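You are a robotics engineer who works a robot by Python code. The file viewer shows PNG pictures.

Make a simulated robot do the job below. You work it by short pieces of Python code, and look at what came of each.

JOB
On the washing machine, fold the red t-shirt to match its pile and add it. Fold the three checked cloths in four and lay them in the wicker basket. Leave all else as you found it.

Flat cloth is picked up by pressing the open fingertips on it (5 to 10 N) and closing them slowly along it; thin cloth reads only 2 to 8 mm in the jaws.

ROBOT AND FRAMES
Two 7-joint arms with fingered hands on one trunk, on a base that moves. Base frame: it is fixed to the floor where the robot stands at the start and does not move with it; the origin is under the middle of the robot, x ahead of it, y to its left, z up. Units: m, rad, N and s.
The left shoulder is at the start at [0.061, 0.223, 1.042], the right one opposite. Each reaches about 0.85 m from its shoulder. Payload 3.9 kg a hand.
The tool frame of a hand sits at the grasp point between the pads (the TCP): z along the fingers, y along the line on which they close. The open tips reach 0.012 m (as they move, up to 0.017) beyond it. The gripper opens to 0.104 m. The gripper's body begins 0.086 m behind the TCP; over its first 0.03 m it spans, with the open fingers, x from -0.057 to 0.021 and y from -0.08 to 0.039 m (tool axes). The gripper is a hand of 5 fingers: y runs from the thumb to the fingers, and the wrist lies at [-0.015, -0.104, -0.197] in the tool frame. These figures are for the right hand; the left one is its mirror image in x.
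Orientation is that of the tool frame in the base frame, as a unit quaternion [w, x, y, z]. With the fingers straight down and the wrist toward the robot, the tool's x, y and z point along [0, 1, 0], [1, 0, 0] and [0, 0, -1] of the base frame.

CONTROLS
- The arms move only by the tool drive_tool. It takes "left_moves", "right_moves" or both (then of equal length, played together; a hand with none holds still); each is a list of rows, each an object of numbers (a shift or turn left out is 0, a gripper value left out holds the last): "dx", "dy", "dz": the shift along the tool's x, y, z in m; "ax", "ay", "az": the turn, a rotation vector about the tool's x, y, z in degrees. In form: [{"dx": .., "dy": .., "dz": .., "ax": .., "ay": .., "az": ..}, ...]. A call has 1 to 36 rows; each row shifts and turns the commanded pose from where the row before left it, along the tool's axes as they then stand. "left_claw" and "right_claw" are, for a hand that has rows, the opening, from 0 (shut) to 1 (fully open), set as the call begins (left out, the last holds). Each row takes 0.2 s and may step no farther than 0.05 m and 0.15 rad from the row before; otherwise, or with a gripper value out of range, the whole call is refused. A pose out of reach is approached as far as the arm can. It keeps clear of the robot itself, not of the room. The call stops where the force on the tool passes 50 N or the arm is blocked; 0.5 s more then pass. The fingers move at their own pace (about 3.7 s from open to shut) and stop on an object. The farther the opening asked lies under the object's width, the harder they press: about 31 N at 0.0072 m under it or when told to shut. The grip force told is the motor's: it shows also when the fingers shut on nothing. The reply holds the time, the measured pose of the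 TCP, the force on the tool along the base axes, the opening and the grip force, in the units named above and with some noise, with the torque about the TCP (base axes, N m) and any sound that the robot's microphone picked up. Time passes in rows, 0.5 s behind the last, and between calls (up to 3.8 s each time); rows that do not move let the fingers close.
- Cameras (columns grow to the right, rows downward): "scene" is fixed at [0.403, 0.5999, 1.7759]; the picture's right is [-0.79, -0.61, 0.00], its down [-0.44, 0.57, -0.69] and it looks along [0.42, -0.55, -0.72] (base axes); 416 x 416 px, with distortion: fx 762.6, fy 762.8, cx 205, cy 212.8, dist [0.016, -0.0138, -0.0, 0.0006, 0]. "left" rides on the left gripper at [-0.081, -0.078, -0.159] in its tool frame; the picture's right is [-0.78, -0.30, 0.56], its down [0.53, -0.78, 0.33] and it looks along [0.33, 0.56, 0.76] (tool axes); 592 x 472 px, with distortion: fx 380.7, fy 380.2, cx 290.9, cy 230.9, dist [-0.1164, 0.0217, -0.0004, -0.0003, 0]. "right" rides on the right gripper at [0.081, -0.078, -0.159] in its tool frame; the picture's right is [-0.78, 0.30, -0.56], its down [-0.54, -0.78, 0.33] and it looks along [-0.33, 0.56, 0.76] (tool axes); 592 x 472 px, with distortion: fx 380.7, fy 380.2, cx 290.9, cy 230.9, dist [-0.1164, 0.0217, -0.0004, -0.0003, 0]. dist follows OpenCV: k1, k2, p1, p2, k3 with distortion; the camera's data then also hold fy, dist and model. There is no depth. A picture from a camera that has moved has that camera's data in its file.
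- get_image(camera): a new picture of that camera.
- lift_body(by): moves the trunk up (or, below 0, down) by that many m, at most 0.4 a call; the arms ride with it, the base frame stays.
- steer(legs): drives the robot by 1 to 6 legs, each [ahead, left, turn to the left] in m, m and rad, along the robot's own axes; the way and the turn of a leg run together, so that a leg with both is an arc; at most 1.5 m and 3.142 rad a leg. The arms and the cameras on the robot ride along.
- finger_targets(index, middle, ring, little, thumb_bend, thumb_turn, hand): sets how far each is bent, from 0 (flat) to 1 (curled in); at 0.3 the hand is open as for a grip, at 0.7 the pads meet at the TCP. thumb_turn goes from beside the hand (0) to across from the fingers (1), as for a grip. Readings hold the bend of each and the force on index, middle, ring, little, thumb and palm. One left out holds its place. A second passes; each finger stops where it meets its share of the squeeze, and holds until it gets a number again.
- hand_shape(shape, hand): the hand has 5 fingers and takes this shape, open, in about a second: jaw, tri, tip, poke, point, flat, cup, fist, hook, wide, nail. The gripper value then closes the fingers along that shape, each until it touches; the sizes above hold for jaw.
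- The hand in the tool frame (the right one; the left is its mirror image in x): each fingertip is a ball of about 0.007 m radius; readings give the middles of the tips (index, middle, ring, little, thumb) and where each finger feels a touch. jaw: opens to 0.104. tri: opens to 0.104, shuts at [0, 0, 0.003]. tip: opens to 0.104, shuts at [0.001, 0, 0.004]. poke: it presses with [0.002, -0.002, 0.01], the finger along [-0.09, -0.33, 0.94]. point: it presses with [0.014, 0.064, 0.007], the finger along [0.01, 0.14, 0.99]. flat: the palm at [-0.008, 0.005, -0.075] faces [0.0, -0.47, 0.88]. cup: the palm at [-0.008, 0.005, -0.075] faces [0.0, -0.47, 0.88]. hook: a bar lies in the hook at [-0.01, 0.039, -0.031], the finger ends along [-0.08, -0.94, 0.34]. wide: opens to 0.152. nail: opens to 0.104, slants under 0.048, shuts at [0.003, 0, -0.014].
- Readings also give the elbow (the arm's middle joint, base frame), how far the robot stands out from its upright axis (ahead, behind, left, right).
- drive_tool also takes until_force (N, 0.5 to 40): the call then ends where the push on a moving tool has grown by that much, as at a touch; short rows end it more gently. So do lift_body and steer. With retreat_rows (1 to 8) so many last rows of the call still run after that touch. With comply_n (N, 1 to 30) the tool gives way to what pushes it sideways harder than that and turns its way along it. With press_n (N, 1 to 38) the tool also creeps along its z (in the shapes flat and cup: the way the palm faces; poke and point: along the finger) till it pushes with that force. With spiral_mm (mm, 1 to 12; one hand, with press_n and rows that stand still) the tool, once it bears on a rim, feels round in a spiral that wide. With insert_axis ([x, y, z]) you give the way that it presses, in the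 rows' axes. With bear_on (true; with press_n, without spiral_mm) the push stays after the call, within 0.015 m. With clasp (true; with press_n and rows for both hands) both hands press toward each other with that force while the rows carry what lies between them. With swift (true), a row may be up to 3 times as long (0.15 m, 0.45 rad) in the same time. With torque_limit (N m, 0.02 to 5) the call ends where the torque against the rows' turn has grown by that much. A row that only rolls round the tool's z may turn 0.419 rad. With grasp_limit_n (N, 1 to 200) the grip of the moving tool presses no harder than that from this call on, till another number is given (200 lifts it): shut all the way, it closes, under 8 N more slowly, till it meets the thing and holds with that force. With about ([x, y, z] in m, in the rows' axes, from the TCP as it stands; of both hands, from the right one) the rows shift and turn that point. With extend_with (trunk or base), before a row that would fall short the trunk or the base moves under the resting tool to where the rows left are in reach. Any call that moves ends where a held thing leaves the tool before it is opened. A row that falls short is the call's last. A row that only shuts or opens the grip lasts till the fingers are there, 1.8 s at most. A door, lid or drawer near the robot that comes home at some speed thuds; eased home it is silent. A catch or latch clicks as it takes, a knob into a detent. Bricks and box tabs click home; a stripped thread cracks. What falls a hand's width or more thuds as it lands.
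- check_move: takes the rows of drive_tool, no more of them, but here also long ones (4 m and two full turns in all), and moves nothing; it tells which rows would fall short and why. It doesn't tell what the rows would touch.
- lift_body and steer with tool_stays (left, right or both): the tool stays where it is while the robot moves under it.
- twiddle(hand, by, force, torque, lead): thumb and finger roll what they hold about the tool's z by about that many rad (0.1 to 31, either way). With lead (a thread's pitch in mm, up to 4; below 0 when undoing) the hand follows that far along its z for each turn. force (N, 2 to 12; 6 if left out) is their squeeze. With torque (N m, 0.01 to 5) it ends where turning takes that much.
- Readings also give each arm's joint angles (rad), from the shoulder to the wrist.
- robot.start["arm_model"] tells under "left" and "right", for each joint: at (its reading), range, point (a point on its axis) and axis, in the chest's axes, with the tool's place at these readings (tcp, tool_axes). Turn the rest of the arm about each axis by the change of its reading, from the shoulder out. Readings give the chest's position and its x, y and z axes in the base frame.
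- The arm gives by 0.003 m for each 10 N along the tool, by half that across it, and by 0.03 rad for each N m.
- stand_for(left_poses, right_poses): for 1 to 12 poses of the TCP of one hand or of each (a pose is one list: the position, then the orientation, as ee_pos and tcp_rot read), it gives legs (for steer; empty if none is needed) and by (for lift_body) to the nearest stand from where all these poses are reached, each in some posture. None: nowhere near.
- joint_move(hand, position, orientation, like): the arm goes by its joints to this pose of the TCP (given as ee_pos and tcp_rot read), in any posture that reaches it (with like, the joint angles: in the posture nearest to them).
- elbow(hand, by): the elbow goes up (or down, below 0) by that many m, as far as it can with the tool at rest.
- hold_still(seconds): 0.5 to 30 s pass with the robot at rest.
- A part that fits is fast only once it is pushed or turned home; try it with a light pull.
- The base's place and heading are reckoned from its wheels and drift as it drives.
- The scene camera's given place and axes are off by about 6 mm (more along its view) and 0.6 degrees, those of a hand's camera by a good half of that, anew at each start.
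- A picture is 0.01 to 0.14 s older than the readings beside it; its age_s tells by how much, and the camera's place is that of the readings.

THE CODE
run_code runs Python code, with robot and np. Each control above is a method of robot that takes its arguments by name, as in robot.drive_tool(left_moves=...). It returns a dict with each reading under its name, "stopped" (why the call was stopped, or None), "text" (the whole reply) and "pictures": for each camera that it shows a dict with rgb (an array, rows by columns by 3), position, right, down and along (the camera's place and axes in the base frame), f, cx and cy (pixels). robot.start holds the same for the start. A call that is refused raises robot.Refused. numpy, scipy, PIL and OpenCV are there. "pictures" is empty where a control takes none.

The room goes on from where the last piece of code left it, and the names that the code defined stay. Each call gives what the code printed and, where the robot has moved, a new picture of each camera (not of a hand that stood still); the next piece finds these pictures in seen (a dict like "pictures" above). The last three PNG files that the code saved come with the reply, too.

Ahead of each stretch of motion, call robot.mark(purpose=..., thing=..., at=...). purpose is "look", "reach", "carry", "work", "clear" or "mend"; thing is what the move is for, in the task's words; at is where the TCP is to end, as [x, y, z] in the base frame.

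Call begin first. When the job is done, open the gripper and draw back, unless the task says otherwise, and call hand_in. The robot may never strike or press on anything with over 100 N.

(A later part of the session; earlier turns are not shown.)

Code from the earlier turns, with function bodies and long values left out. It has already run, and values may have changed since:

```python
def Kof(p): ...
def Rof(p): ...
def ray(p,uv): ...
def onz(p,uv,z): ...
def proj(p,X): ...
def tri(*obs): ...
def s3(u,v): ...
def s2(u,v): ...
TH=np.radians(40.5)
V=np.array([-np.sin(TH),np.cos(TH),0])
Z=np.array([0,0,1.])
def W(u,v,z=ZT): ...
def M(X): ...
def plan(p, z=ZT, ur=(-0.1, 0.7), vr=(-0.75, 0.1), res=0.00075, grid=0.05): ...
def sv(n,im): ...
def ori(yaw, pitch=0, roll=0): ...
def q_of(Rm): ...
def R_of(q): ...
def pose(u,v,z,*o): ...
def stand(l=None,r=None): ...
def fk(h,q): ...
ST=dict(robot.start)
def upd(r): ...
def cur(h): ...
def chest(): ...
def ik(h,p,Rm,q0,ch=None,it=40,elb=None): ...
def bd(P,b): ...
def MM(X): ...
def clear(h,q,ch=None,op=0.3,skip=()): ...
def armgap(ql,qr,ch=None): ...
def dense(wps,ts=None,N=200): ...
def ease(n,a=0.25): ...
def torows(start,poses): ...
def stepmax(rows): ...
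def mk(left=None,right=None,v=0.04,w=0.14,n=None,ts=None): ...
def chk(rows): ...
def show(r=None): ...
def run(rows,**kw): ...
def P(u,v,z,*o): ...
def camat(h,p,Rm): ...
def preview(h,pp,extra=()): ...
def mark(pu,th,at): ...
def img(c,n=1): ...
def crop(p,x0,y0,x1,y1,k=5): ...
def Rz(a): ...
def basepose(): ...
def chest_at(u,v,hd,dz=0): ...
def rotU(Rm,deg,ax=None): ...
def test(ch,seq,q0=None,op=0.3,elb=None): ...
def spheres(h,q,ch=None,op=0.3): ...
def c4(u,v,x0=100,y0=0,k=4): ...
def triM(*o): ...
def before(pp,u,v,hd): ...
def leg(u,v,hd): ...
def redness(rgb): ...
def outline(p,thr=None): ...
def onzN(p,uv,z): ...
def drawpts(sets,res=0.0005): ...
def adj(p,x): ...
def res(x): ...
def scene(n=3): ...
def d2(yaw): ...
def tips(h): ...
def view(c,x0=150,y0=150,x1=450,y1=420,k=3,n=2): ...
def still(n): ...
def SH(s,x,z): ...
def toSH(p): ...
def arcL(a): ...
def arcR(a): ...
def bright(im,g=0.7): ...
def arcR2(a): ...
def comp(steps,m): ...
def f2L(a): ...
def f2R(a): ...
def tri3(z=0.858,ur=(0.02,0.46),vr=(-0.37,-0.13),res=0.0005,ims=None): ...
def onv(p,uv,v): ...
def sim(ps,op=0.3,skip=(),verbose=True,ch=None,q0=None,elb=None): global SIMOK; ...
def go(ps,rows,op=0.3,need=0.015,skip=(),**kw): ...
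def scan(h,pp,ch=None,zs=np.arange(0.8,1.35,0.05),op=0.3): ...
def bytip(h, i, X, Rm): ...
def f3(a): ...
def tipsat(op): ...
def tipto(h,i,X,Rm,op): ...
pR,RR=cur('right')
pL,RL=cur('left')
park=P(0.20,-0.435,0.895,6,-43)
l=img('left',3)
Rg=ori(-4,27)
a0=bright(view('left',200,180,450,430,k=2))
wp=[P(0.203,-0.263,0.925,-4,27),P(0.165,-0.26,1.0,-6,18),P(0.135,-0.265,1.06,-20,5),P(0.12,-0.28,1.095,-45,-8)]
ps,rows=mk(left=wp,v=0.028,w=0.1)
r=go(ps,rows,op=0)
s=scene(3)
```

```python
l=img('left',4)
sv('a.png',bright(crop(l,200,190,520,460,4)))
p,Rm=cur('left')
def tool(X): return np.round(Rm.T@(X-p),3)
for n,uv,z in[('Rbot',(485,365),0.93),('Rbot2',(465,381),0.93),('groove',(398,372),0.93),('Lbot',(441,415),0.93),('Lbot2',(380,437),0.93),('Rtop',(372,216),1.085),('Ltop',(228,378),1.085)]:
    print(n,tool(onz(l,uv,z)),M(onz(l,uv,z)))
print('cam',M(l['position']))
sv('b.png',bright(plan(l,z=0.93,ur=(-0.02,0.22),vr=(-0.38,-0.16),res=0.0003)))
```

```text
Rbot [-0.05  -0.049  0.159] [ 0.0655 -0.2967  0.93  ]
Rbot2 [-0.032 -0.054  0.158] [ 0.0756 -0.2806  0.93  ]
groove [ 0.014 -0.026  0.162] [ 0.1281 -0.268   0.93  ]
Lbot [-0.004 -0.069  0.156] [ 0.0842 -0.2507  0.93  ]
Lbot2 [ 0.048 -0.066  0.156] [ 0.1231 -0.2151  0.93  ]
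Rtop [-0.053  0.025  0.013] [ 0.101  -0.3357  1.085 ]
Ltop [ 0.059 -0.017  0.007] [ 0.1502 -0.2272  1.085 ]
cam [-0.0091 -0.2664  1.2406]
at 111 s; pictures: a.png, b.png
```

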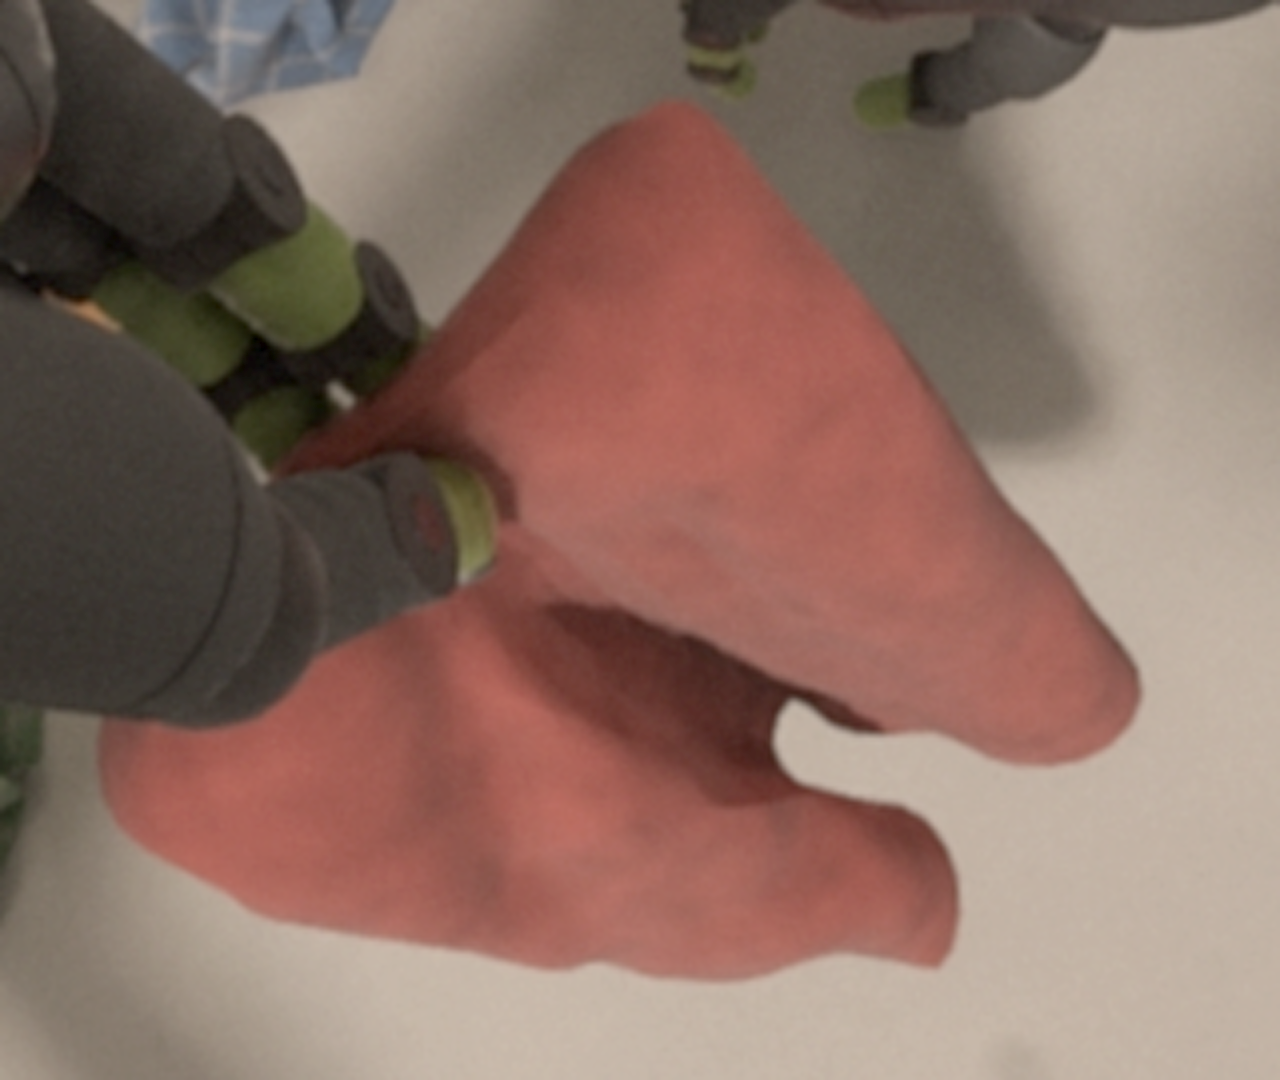

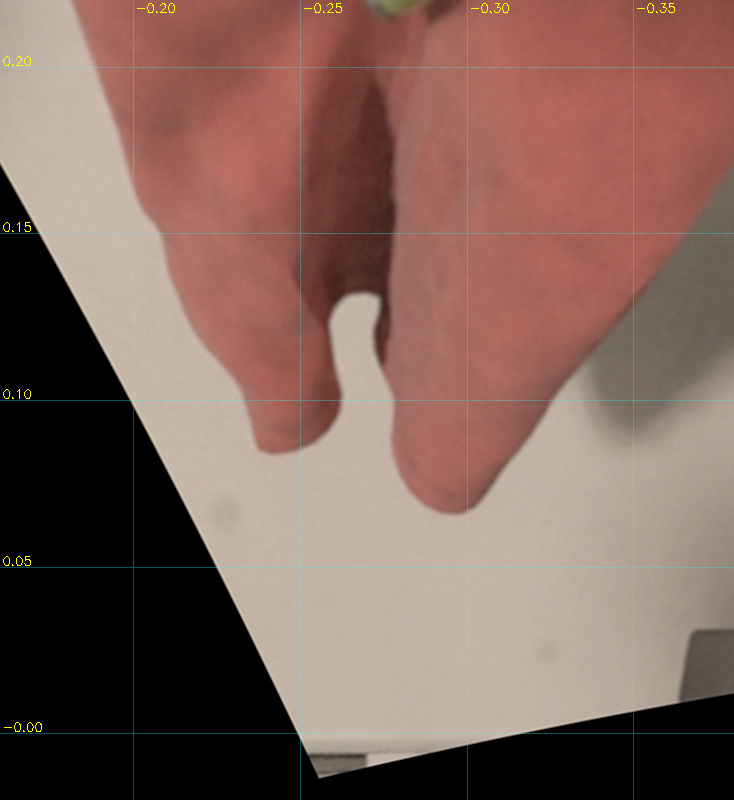

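```python
cp,cR=chest();ch=(cp+0.2*Z,cR)
q,e=ik('right',*cur('right'),ST['right_joint angles'],ch);print(e,clear('right',q,ch),clear('left',ST['left_joint angles'],ch),M(cR@fk('right',q)[2][3]+ch[0]))
q=np.array(ST['right_joint angles'])
for dz in np.linspace(0,0.2,6):
    ch=(cp+dz*Z,cR);q,e=ik('right',*cur('right'),q,ch);print(round(dz,2),clear('right',q,ch),clear('left',ST['left_joint angles'],ch))
mark('carry','red t-shirt',W(0.03,-0.535,1.15))
r=upd(robot.lift_body(by=0.2,tool_stays='right'));show(r);print(ST['chest position'],ST['chest axes'],M(ST['chest position']),ST['trunk travel left (down, up)'],ST['stands out'])
```

```text
2.579475663042473e-05 (0.045, 'machine', 'thumbbase') (0.1, 'cupboard', 'elbow') [-0.3016 -0.4033  0.9994]
0.0 (0.045, 'machine', 'thumbbase') (0.115, 'cupboard', 'elbow')
0.04 (0.045, 'machine', 'thumbbase') (0.103, 'cupboard', 'elbow')
0.08 (0.045, 'machine', 'thumbbase') (0.1, 'cupboard', 'elbow')
0.12 (0.046, 'machine', 'thumbbase') (0.1, 'cupboard', 'elbow')
0.16 (0.045, 'machine', 'thumbbase') (0.1, 'cupboard', 'elbow')
0.2 (0.045, 'machine', 'thumbbase') (0.1, 'cupboard', 'elbow')
t 114.8 stopped None
  left M [ 0.1205 -0.2791  1.2939] F [0.1, -0.3, 0.0] w 0.0 g 15.2 ff [0.0, 0.1, 0.1, 0.0, 0.1, 0.1] elb [0.16  0.062 1.33 ] q [ 1.81  0.52 -1.14  1.77  1.13 -1.75  1.08] (0.086, 'cupboard', 'elbow')
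  right M [ 0.1997 -0.4346  0.8937] F [0.2, 0.5, 0.3] w 0.0279 g 0.1 ff [0.1, 0.0, 0.0, 0.0, 0.0, 0.0] elb [-0.278 -0.34   1.027] q [ 0.75  0.03 -0.5   0.75  1.81 -0.53 -1.54] (0.046, 'machine', 'thumbbase')
  > stops so far: 1
[0.2715, -0.1443, 1.254] [[0.9992, -0.0405, -0.0049], [0.0405, 0.9992, -0.0006], [0.0049, 0.0004, 1.0]] [-0.3262  0.0099  1.254 ] [-0.368, 0.024] [0.71, 0.32, 0.44, 0.29]
at 115 s; pictures: scene, left
```

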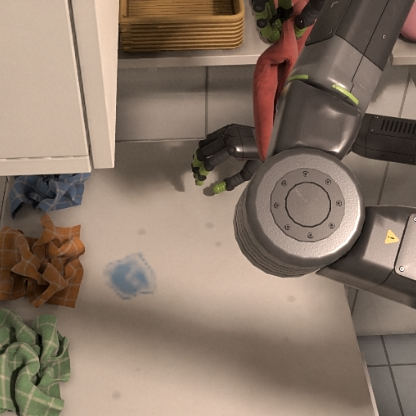

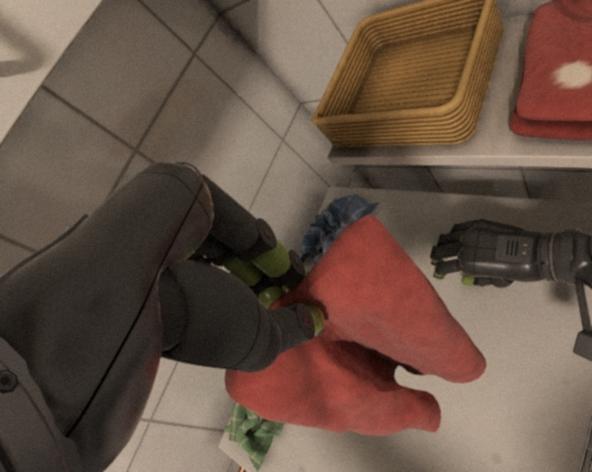

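```python
L4=img('left',3)
b=M(basepose()[0]);GOAL=(b[0],b[1],-67)
tr=before(P(0.01,-0.36,0.91,-20,-30),*GOAL);print(M(tr[0]))
ps,rows=mk(right=[P(0.17,-0.31,0.905,5,-37),tr],v=0.04)
qs=sim(ps,0.3)
for hd in(-50,-58,-67):
    ch=chest_at(b[0],b[1],hd);print(hd,clear('left',qs['left'],ch),clear('right',qs['right'],ch))
lay=[P(0.02,-0.52,1.335,-85,-20),P(0.03,-0.62,1.335,-90,-35),P(0.03,-0.685,1.315,-90,-40),P(0.03,-0.66,1.25,-90,-42),P(0.03,-0.60,1.195,-90,-45),P(0.03,-0.54,1.158,-90,-48)]
test(ch,[dict(left=x) for x in lay],q0=qs,op=0)
sv('a.png',bright(plan(L4,z=1.13,ur=(-0.1,0.4),vr=(-0.8,-0.45),res=0.0005)))
```

```text
[ 0.1247 -0.1991  0.91  ]
 sim right n 8 err 0.0001 lim 0.33 (0.047, 'machine', 'thumbbase', 0) q [ 0.26 -0.07 -0.69  1.68  0.24 -0.76 -0.12] elbow [-0.354 -0.22   0.943]
 gap (0.253, 'tip', 'fore', 6)
-50 (0.072, 'cupboard', 'elbow') (0.076, 'machine', 'thumbbase')
-58 (0.074, 'cupboard', 'elbow') (0.076, 'machine', 'thumbbase')
-67 (0.088, 'cupboard', 'elbow') (0.089, 'machine', 'thumbbase')
 l e0.000 (0.086, 'cupboard', 'elbow') q[ 1.8  0.5 -1.1  1.5  1.1 -1.3  0.6] el[ 0.15 -0.14  1.32] | (0.272, 'upper', 'cam')
 l e0.000 (0.084, 'rwall', 'fing') q[ 1.7  0.4 -1.1  1.2  1.  -0.9  0.4] el[ 0.13 -0.17  1.29] | (0.249, 'upper', 'cam')
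 l e0.000 (0.02, 'rwall', 'tip') q[ 1.6  0.2 -1.1  0.9  0.9 -0.7  0.3] el[ 0.09 -0.2   1.28] | (0.228, 'upper', 'cam')
 l e0.000 (0.045, 'rwall', 'tip') q[ 1.5  0.4 -1.1  1.2  0.7 -0.6  0.6] el[ 0.12 -0.17  1.23] | (0.219, 'upper', 'cam')
 l e0.000 (0.046, 'pile', 'tip') q[ 1.2  0.6 -1.1  1.6  0.4 -0.7  0.8] el[ 0.16 -0.12  1.17] | (0.198, 'fore', 'knuck')
 l e0.000 (0.009, 'pile', 'tip') q[ 1.   0.7 -1.   1.8  0.2 -0.7  0.9] el[ 0.18 -0.06  1.13] | (0.144, 'cam', 'fore')
at 115 s; pictures: a.png
```

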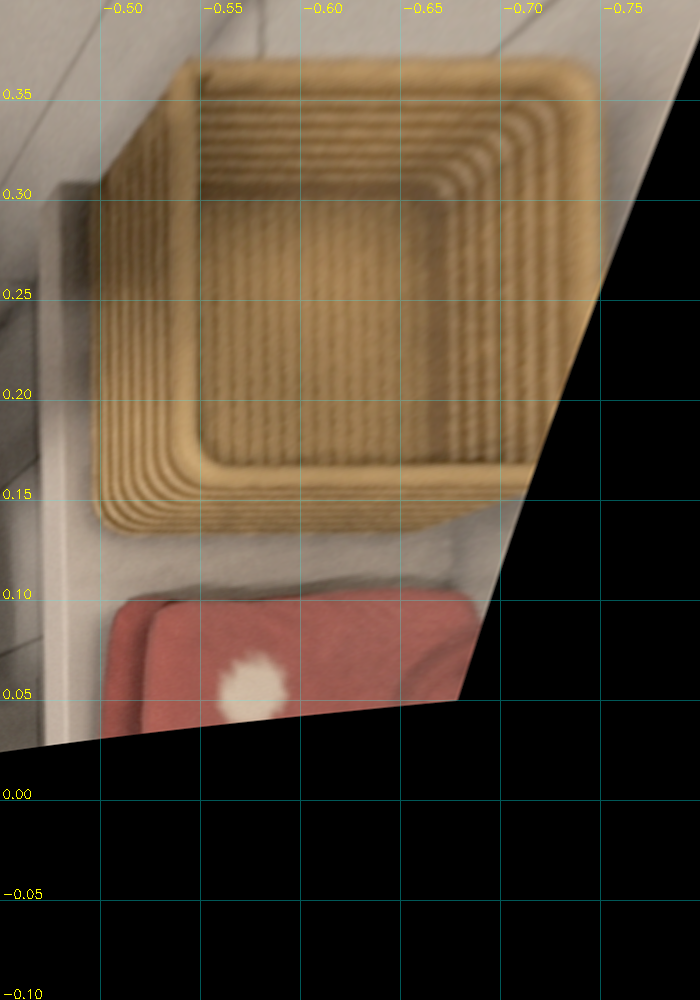

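```python
mark('carry','red t-shirt',W(0.03,-0.535,1.15))
r=go(ps,rows)
if r:
    r=upd(robot.steer(legs=[leg(*GOAL)]));show(r);print(M(basepose()[0]),np.degrees(basepose()[1]-TH))
L5=img('left',3);s=scene(3)
sv('a.png',np.hstack([bright(plan(L5,z=1.13,ur=(-0.12,0.4),vr=(-0.78,-0.45),res=0.0005)),bright(plan(s,z=1.13,ur=(-0.12,0.4),vr=(-0.78,-0.45),res=0.0005))]))
```

```text
sim right n 8 err 0.0001 lim 0.33 (0.047, 'machine', 'thumbbase', 0) q [ 0.26 -0.07 -0.69  1.68  0.24 -0.76 -0.12] elbow [-0.354 -0.22   0.943]
 gap (0.253, 'tip', 'fore', 6)
 check: ['every row is in reach']
t 117.5 stopped None
  left M [ 0.1209 -0.2793  1.2943] F [0.3, -0.3, -0.4] w 0.0 g 14.7 ff [0.0, 0.1, 0.0, 0.0, 0.0, 0.0] elb [0.16  0.061 1.33 ] q [ 1.81  0.52 -1.14  1.76  1.13 -1.75  1.07] (0.087, 'cupboard', 'elbow')
  right M [ 0.1256 -0.1986  0.9115] F [0.1, 0.4, -0.2] w 0.0279 g 0.1 ff [0.0, 0.0, 0.0, 0.0, 0.0, 0.1] elb [-0.354 -0.239  0.946] q [ 0.3  -0.02 -0.76  1.69  0.22 -0.74 -0.01] (0.079, 'machine', 'thumbbase')
  > right joints allow a turn about the tool's z of: [0.175, -3.84]
  > stops so far: 1
t 119.0 stopped None
  left M [-0.0262 -0.4299  1.2943] F [0.1, -0.4, 0.0] w 0.0 g 14.7 ff [0.0, 0.0, 0.0, 0.0, 0.0, 0.0] elb [ 0.147 -0.135  1.331] q [ 1.81  0.51 -1.14  1.76  1.13 -1.75  1.07] (0.091, 'cupboard', 'elbow')
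  right M [ 0.0109 -0.3583  0.9117] F [0.0, 0.3, 0.0] w 0.0279 g 0.1 ff [0.0, 0.1, 0.0, 0.1, 0.0, 0.0] elb [-0.444 -0.201  0.946] q [ 0.3  -0.02 -0.76  1.69  0.22 -0.74 -0.01] (0.091, 'machine', 'thumbbase')
  > stops so far: 1
[-0.3043 -0.0083  0.    ] -66.68417123747862
at 120 s; pictures: scene, right, left, a.png
```

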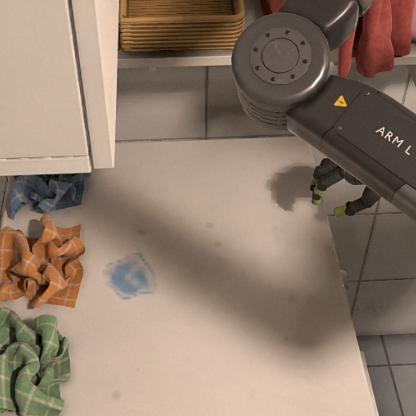

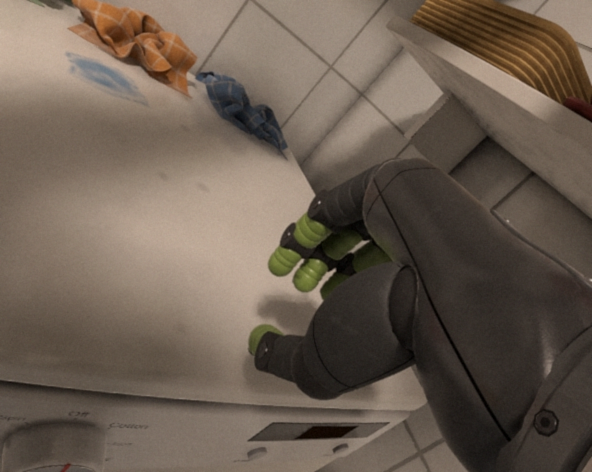

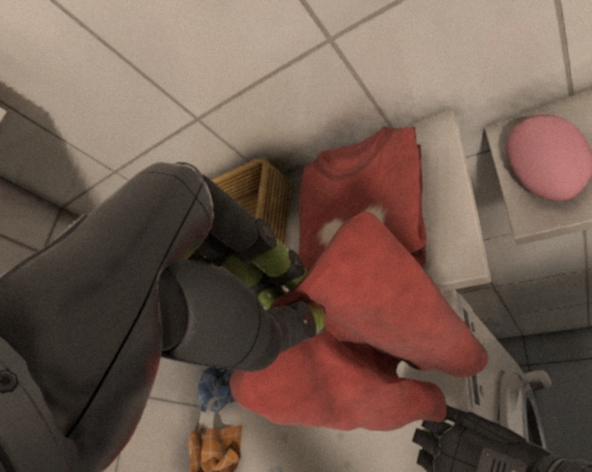

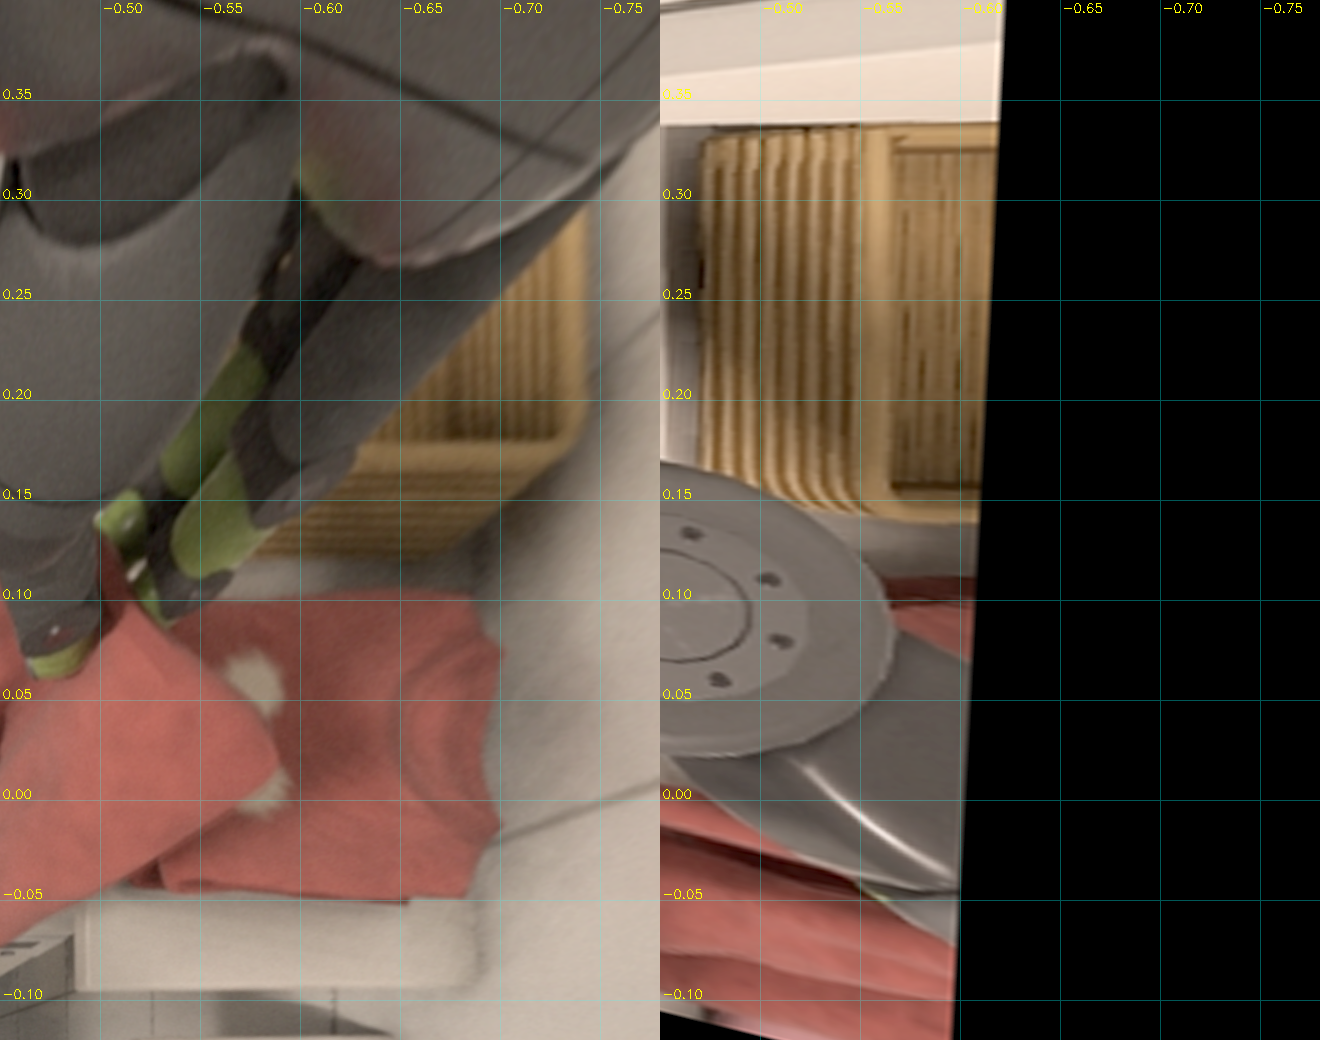

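```python
sv('b.png',bright(crop(s,296,0,416,120,7)))
wp=[P(0.0,-0.48,1.335,-80,-16),P(0.027,-0.57,1.345,-90,-30),P(0.029,-0.645,1.335,-92,-40)]
ps,rows=mk(left=wp,v=0.026,w=0.1)
r=go(ps,rows,op=0)
l=img('left',3);s=scene(3);sv('a.png',bright(crop(l,200,130,592,472,3)))
```

```text
sim left n 13 err 0.0002 lim 0.28 (0.06, 'rwall', 'tip', 12) q [ 1.62  0.36 -1.06  1.12  0.97 -0.77  0.36] elbow [ 0.116 -0.178  1.279]
 gap (0.237, 'upper', 'cam', 12)
 check: ['every row is in reach']
t 124.2 stopped None
  left M [ 0.0296 -0.644   1.3352] F [-0.2, -0.2, -0.5] w 0.0 g 15.0 ff [0.1, 0.1, 0.1, 0.0, 0.0, 0.0] elb [ 0.117 -0.177  1.278] q [ 1.62  0.36 -1.04  1.13  0.96 -0.79  0.36] (0.051, 'rwall', 'tip')
  right M [ 0.0114 -0.3579  0.9117] F [0.1, 0.5, -0.1] w 0.0279 g 0.0 ff [0.1, 0.0, 0.0, 0.0, 0.0, 0.1] elb [-0.444 -0.201  0.946] q [ 0.3  -0.02 -0.76  1.69  0.21 -0.75 -0.01] (0.09, 'machine', 'thumbbase')
  > left joints allow a turn about the tool's z of: [0.873, -1.745]
  > stops so far: 1
at 125 s; pictures: scene, left, b.png, a.png
```

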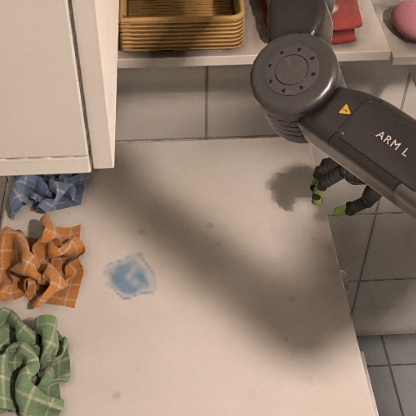

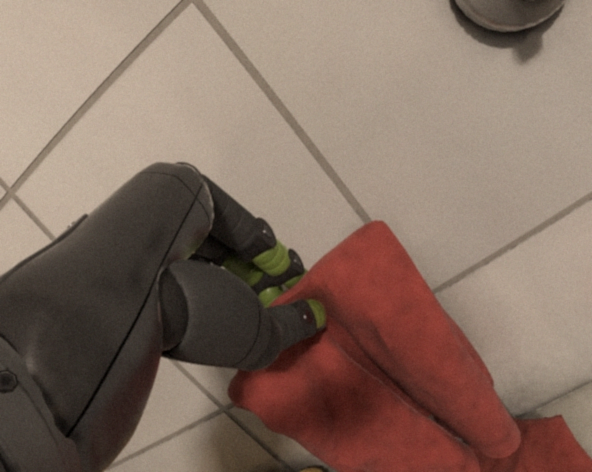

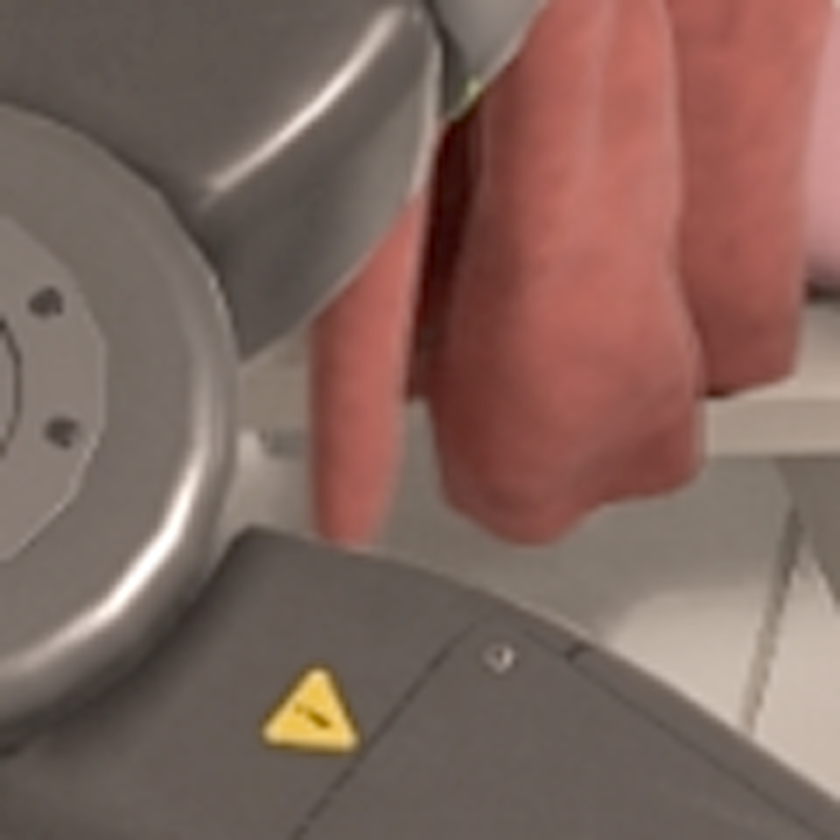

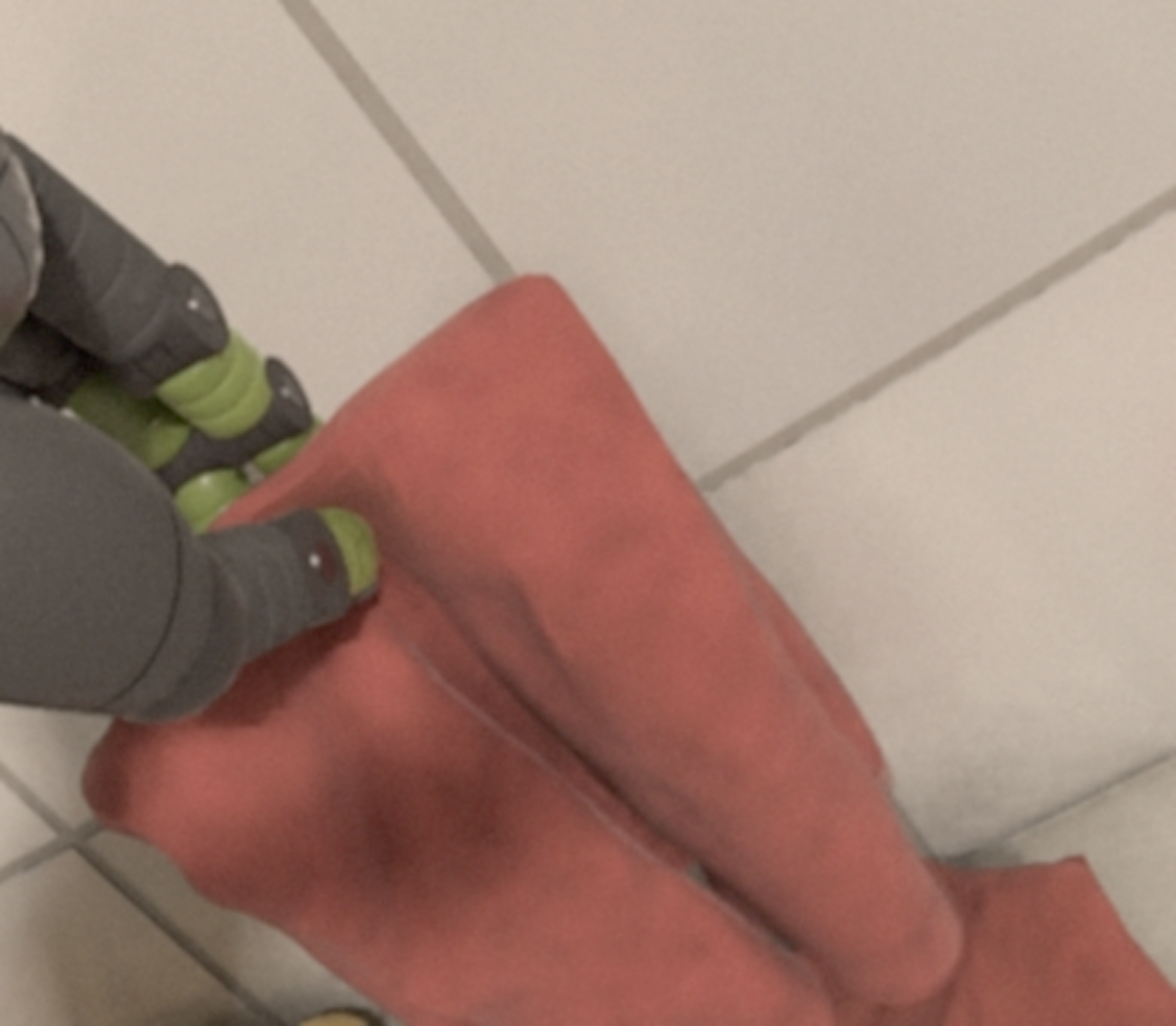

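```python
print([M(onz(l,(505,455),z)) for z in(1.16,1.18)],[M(onz(l,(493,385),z)) for z in(1.17,1.19)])
wp=[P(0.029,-0.674,1.322,-92,-30),P(0.029,-0.676,1.295,-92,-25),P(0.029,-0.65,1.272,-92,-26),P(0.029,-0.61,1.247,-92,-30),P(0.029,-0.582,1.222,-92,-34)]
ps,rows=mk(left=wp,v=0.016,w=0.08)
r=go(ps,rows,op=0)
l=img('left',3);s=scene(3);sv('a.png',bright(crop(l,200,130,592,472,3)))
```

```text
[array([-0.0066, -0.6511,  1.16  ]), array([-0.0098, -0.6372,  1.18  ])] [array([-0.0203, -0.698 ,  1.17  ]), array([-0.0225, -0.6796,  1.19  ])]
 sim left n 19 err 0.0002 lim 0.51 (0.02, 'rwall', 'fing', 7) q [ 1.42  0.57 -1.1   1.52  0.83 -0.83  0.57] elbow [ 0.164 -0.127  1.218]
 gap (0.227, 'upper', 'cam', 8)
 check: ['every row is in reach']
t 129.8 stopped None
  left M [ 0.029  -0.5826  1.2218] F [-0.4, -0.6, -0.1] w 0.0 g 14.7 ff [0.0, 0.0, 0.1, 0.0, 0.0, 0.0] elb [ 0.163 -0.126  1.22 ] q [ 1.42  0.57 -1.1   1.52  0.83 -0.83  0.57] (0.066, 'pile', 'tip')
  right M [ 0.0114 -0.358   0.9116] F [0.2, 0.3, 0.0] w 0.0279 g 0.1 ff [0.0, 0.0, 0.0, 0.1, 0.1, 0.1] elb [-0.444 -0.201  0.945] q [ 0.31 -0.02 -0.76  1.69  0.22 -0.75 -0.01] (0.09, 'machine', 'thumbbase')
  > left joints allow a turn about the tool's z of: [1.571, -2.443]
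  > stops so far: 1
at 130 s; pictures: scene, left, a.png
```

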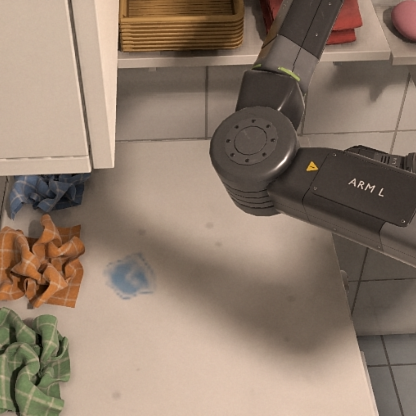

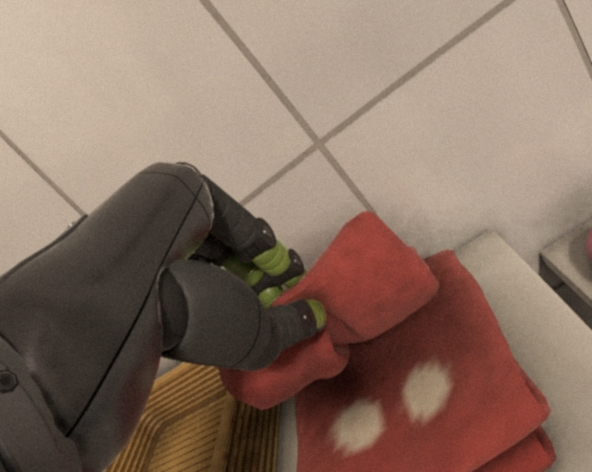

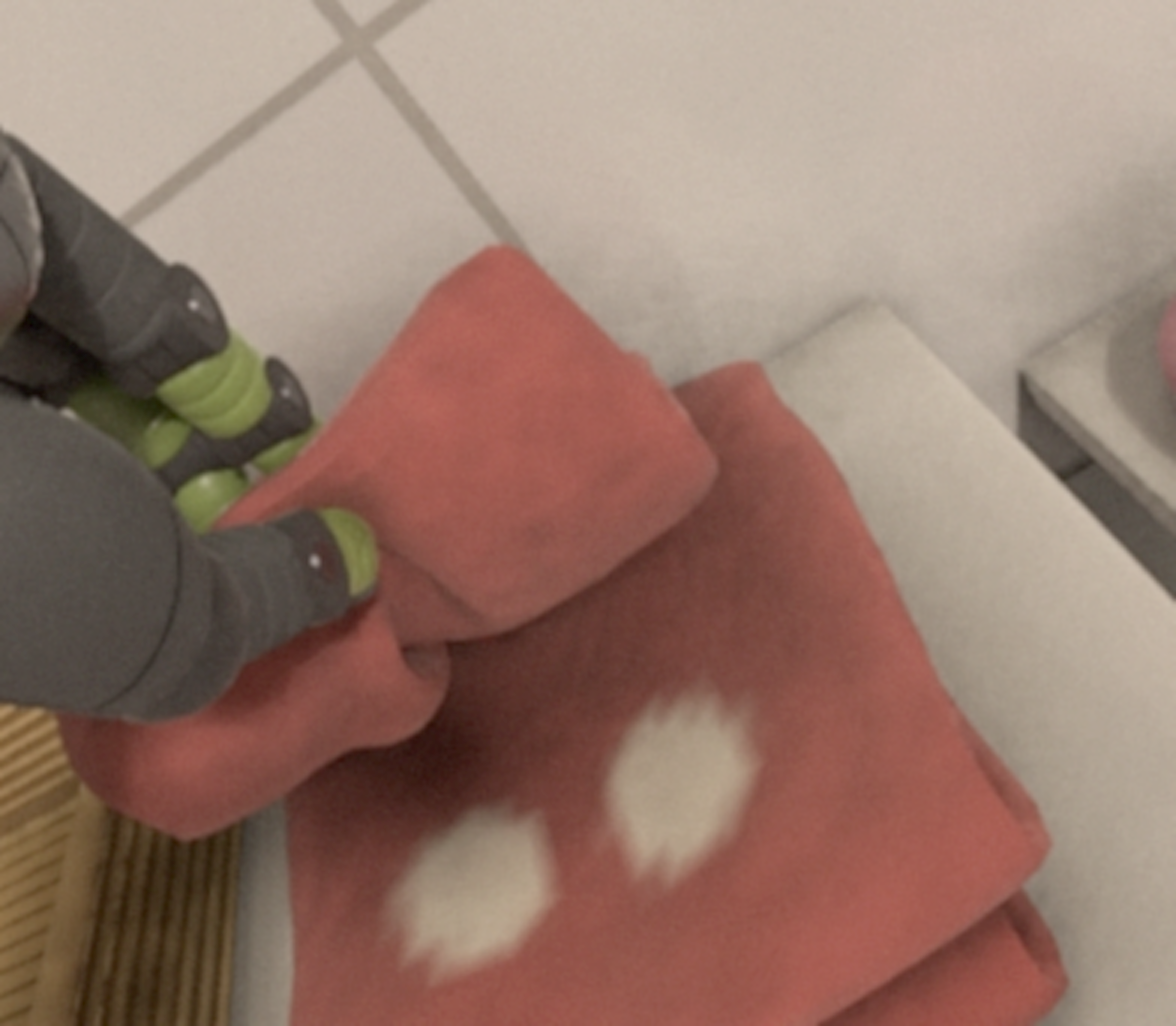

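```python
wp=[P(0.029,-0.555,1.197,-92,-40),P(0.029,-0.538,1.172,-92,-46),P(0.029,-0.536,1.158,-92,-50)]
ps,rows=mk(left=wp,v=0.014,w=0.08)
r=go(ps,rows,op=0,need=0.005)
l=img('left',3);s=scene(3);sv('a.png',bright(crop(l,200,130,592,472,3)));sv('b.png',bright(crop(s,236,0,416,120,6)))
```

```text
sim left n 9 err 0.0001 lim 0.69 (0.009, 'pile', 'tip', 8) q [ 1.    0.71 -0.94  1.82  0.23 -0.59  0.9 ] elbow [ 0.177 -0.055  1.121]
 gap (0.139, 'cam', 'fore', 8)
 check: ['every row is in reach']
t 132.3 stopped None
  left M [ 0.0289 -0.5359  1.1588] F [-0.2, -0.8, 2.0] w 0.0 g 15.0 ff [0.0, 0.0, 0.0, 0.0, 0.0, 0.0] elb [ 0.175 -0.055  1.122] q [ 0.99  0.71 -0.94  1.82  0.22 -0.58  0.9 ] (-0.001, 'pile', 'tip')
  right M [ 0.0111 -0.3577  0.9116] F [0.3, 0.4, -0.1] w 0.0279 g 0.1 ff [0.0, 0.0, 0.0, 0.0, 0.0, 0.1] elb [-0.445 -0.2    0.947] q [ 0.3  -0.02 -0.76  1.68  0.22 -0.74 -0.01] (0.09, 'machine', 'thumbbase')
  > left joints allow a turn about the tool's z of: [5.411, -2.443]
  > stops so far: 1
at 132 s; pictures: scene, left, a.png, b.png
```

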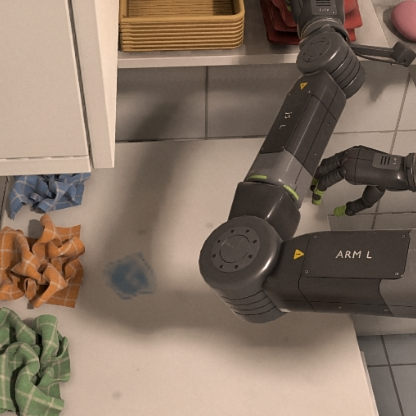

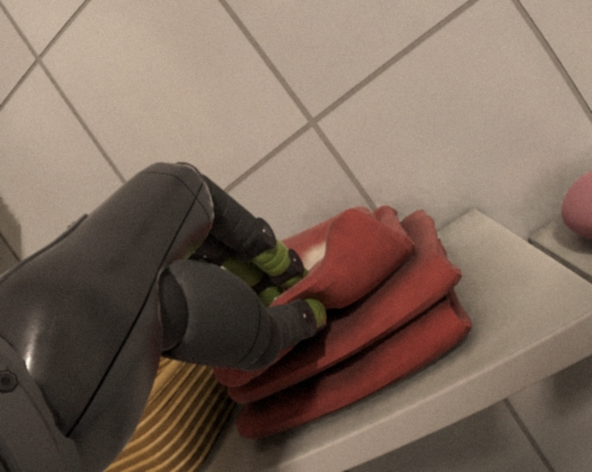

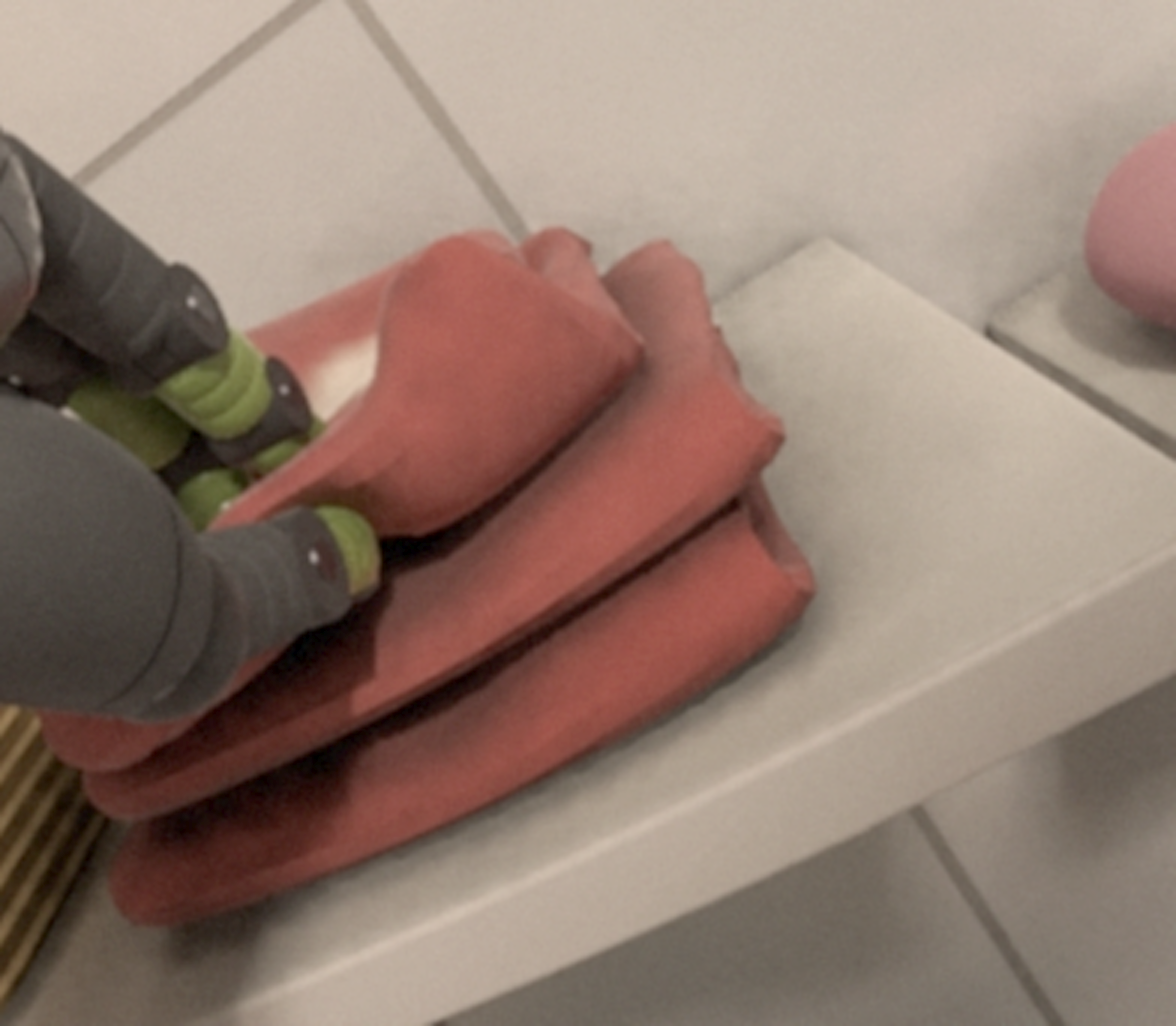

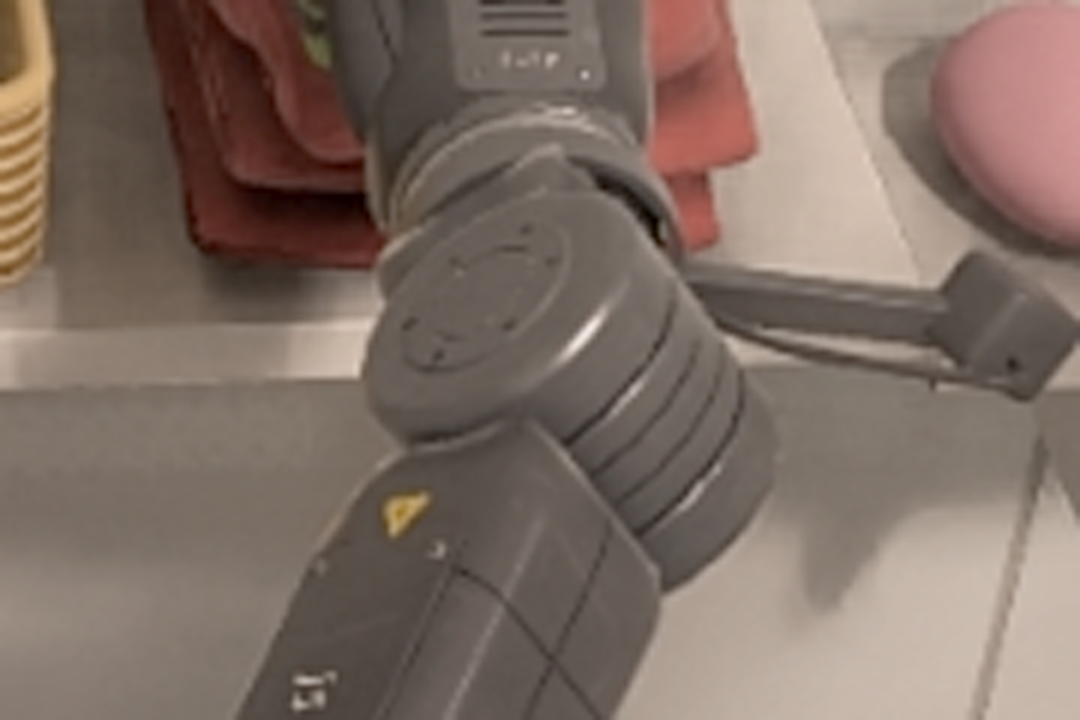

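```python
ps,rows=mk(left=[P(0.029,-0.524,1.162,-92,-52)],n=3);r=run(rows);show(r)
mark('clear','red t-shirt',W(0.08,-0.47,1.25))
wp=[P(0.029,-0.523,1.166,-92,-52),P(0.029,-0.518,1.170,-92,-52),P(0.03,-0.47,1.18,-92,-48),P(0.06,-0.45,1.22,-90,-30),P(0.10,-0.49,1.265,-88,-8)]
ps,rows=mk(left=wp,v=0.03,w=0.12,ts=[0,2,4,8,12,17],n=18)
r=go(ps,rows,op=0.1,need=0.005,left_claw=0.25)
l=img('left',3);s=scene(3);sv('a.png',bright(crop(l,280,60,592,400,3)));sv('b.png',bright(crop(s,236,0,416,120,6)))
sv('c.png',bright(plan(l,z=1.155,ur=(-0.12,0.2),vr=(-0.78,-0.45),res=0.0005)))
```

```text
t 133.2 stopped None
  left M [ 0.0293 -0.5241  1.1601] F [0.1, -1.2, 0.5] w 0.0 g 15.1 ff [0.0, 0.0, 0.1, 0.0, 0.0, 0.1] elb [ 0.176 -0.043  1.114] q [ 0.94  0.73 -0.9   1.87  0.18 -0.57  0.93] (0.004, 'pile', 'tip')
  right M [ 0.0116 -0.3579  0.9117] F [0.3, 0.3, -0.1] w 0.0279 g 0.1 ff [0.0, 0.0, 0.0, 0.1, 0.0, 0.0] elb [-0.444 -0.201  0.947] q [ 0.3  -0.02 -0.76  1.68  0.22 -0.74 -0.01] (0.09, 'machine', 'thumbbase')
  > left joints allow a turn about the tool's z of: [5.411, -2.269]
  > stops so far: 1
 sim left n 18 err 0.0002 lim 0.44 (0.008, 'pile', 'tip', 0) q [ 1.67  0.64 -1.08  1.37  1.27 -1.37  0.32] elbow [ 0.176 -0.108  1.289]
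 gap (0.135, 'cam', 'fore', 0)
 check: ['every row is in reach']
t 138.0 stopped None
  left M [ 0.1    -0.4897  1.2647] F [0.1, -0.2, 0.3] w 0.0279 g 0.0 ff [0.1, 0.0, 0.0, 0.0, 0.1, 0.1] elb [ 0.175 -0.109  1.286] q [ 1.65  0.64 -1.05  1.38  1.25 -1.39  0.32] (0.062, 'cupboard', 'elbow')
  right M [ 0.0114 -0.3579  0.9116] F [0.2, 0.5, -0.2] w 0.0279 g 0.1 ff [0.0, 0.0, 0.0, 0.0, 0.0, 0.0] elb [-0.445 -0.2    0.948] q [ 0.3  -0.02 -0.76  1.68  0.22 -0.74 -0.01] (0.09, 'machine', 'thumbbase')
  > left joints allow a turn about the tool's z of: [1.222, -2.094]
  > stops so far: 1
at 138 s; pictures: scene, left, a.png, b.png, c.png
```

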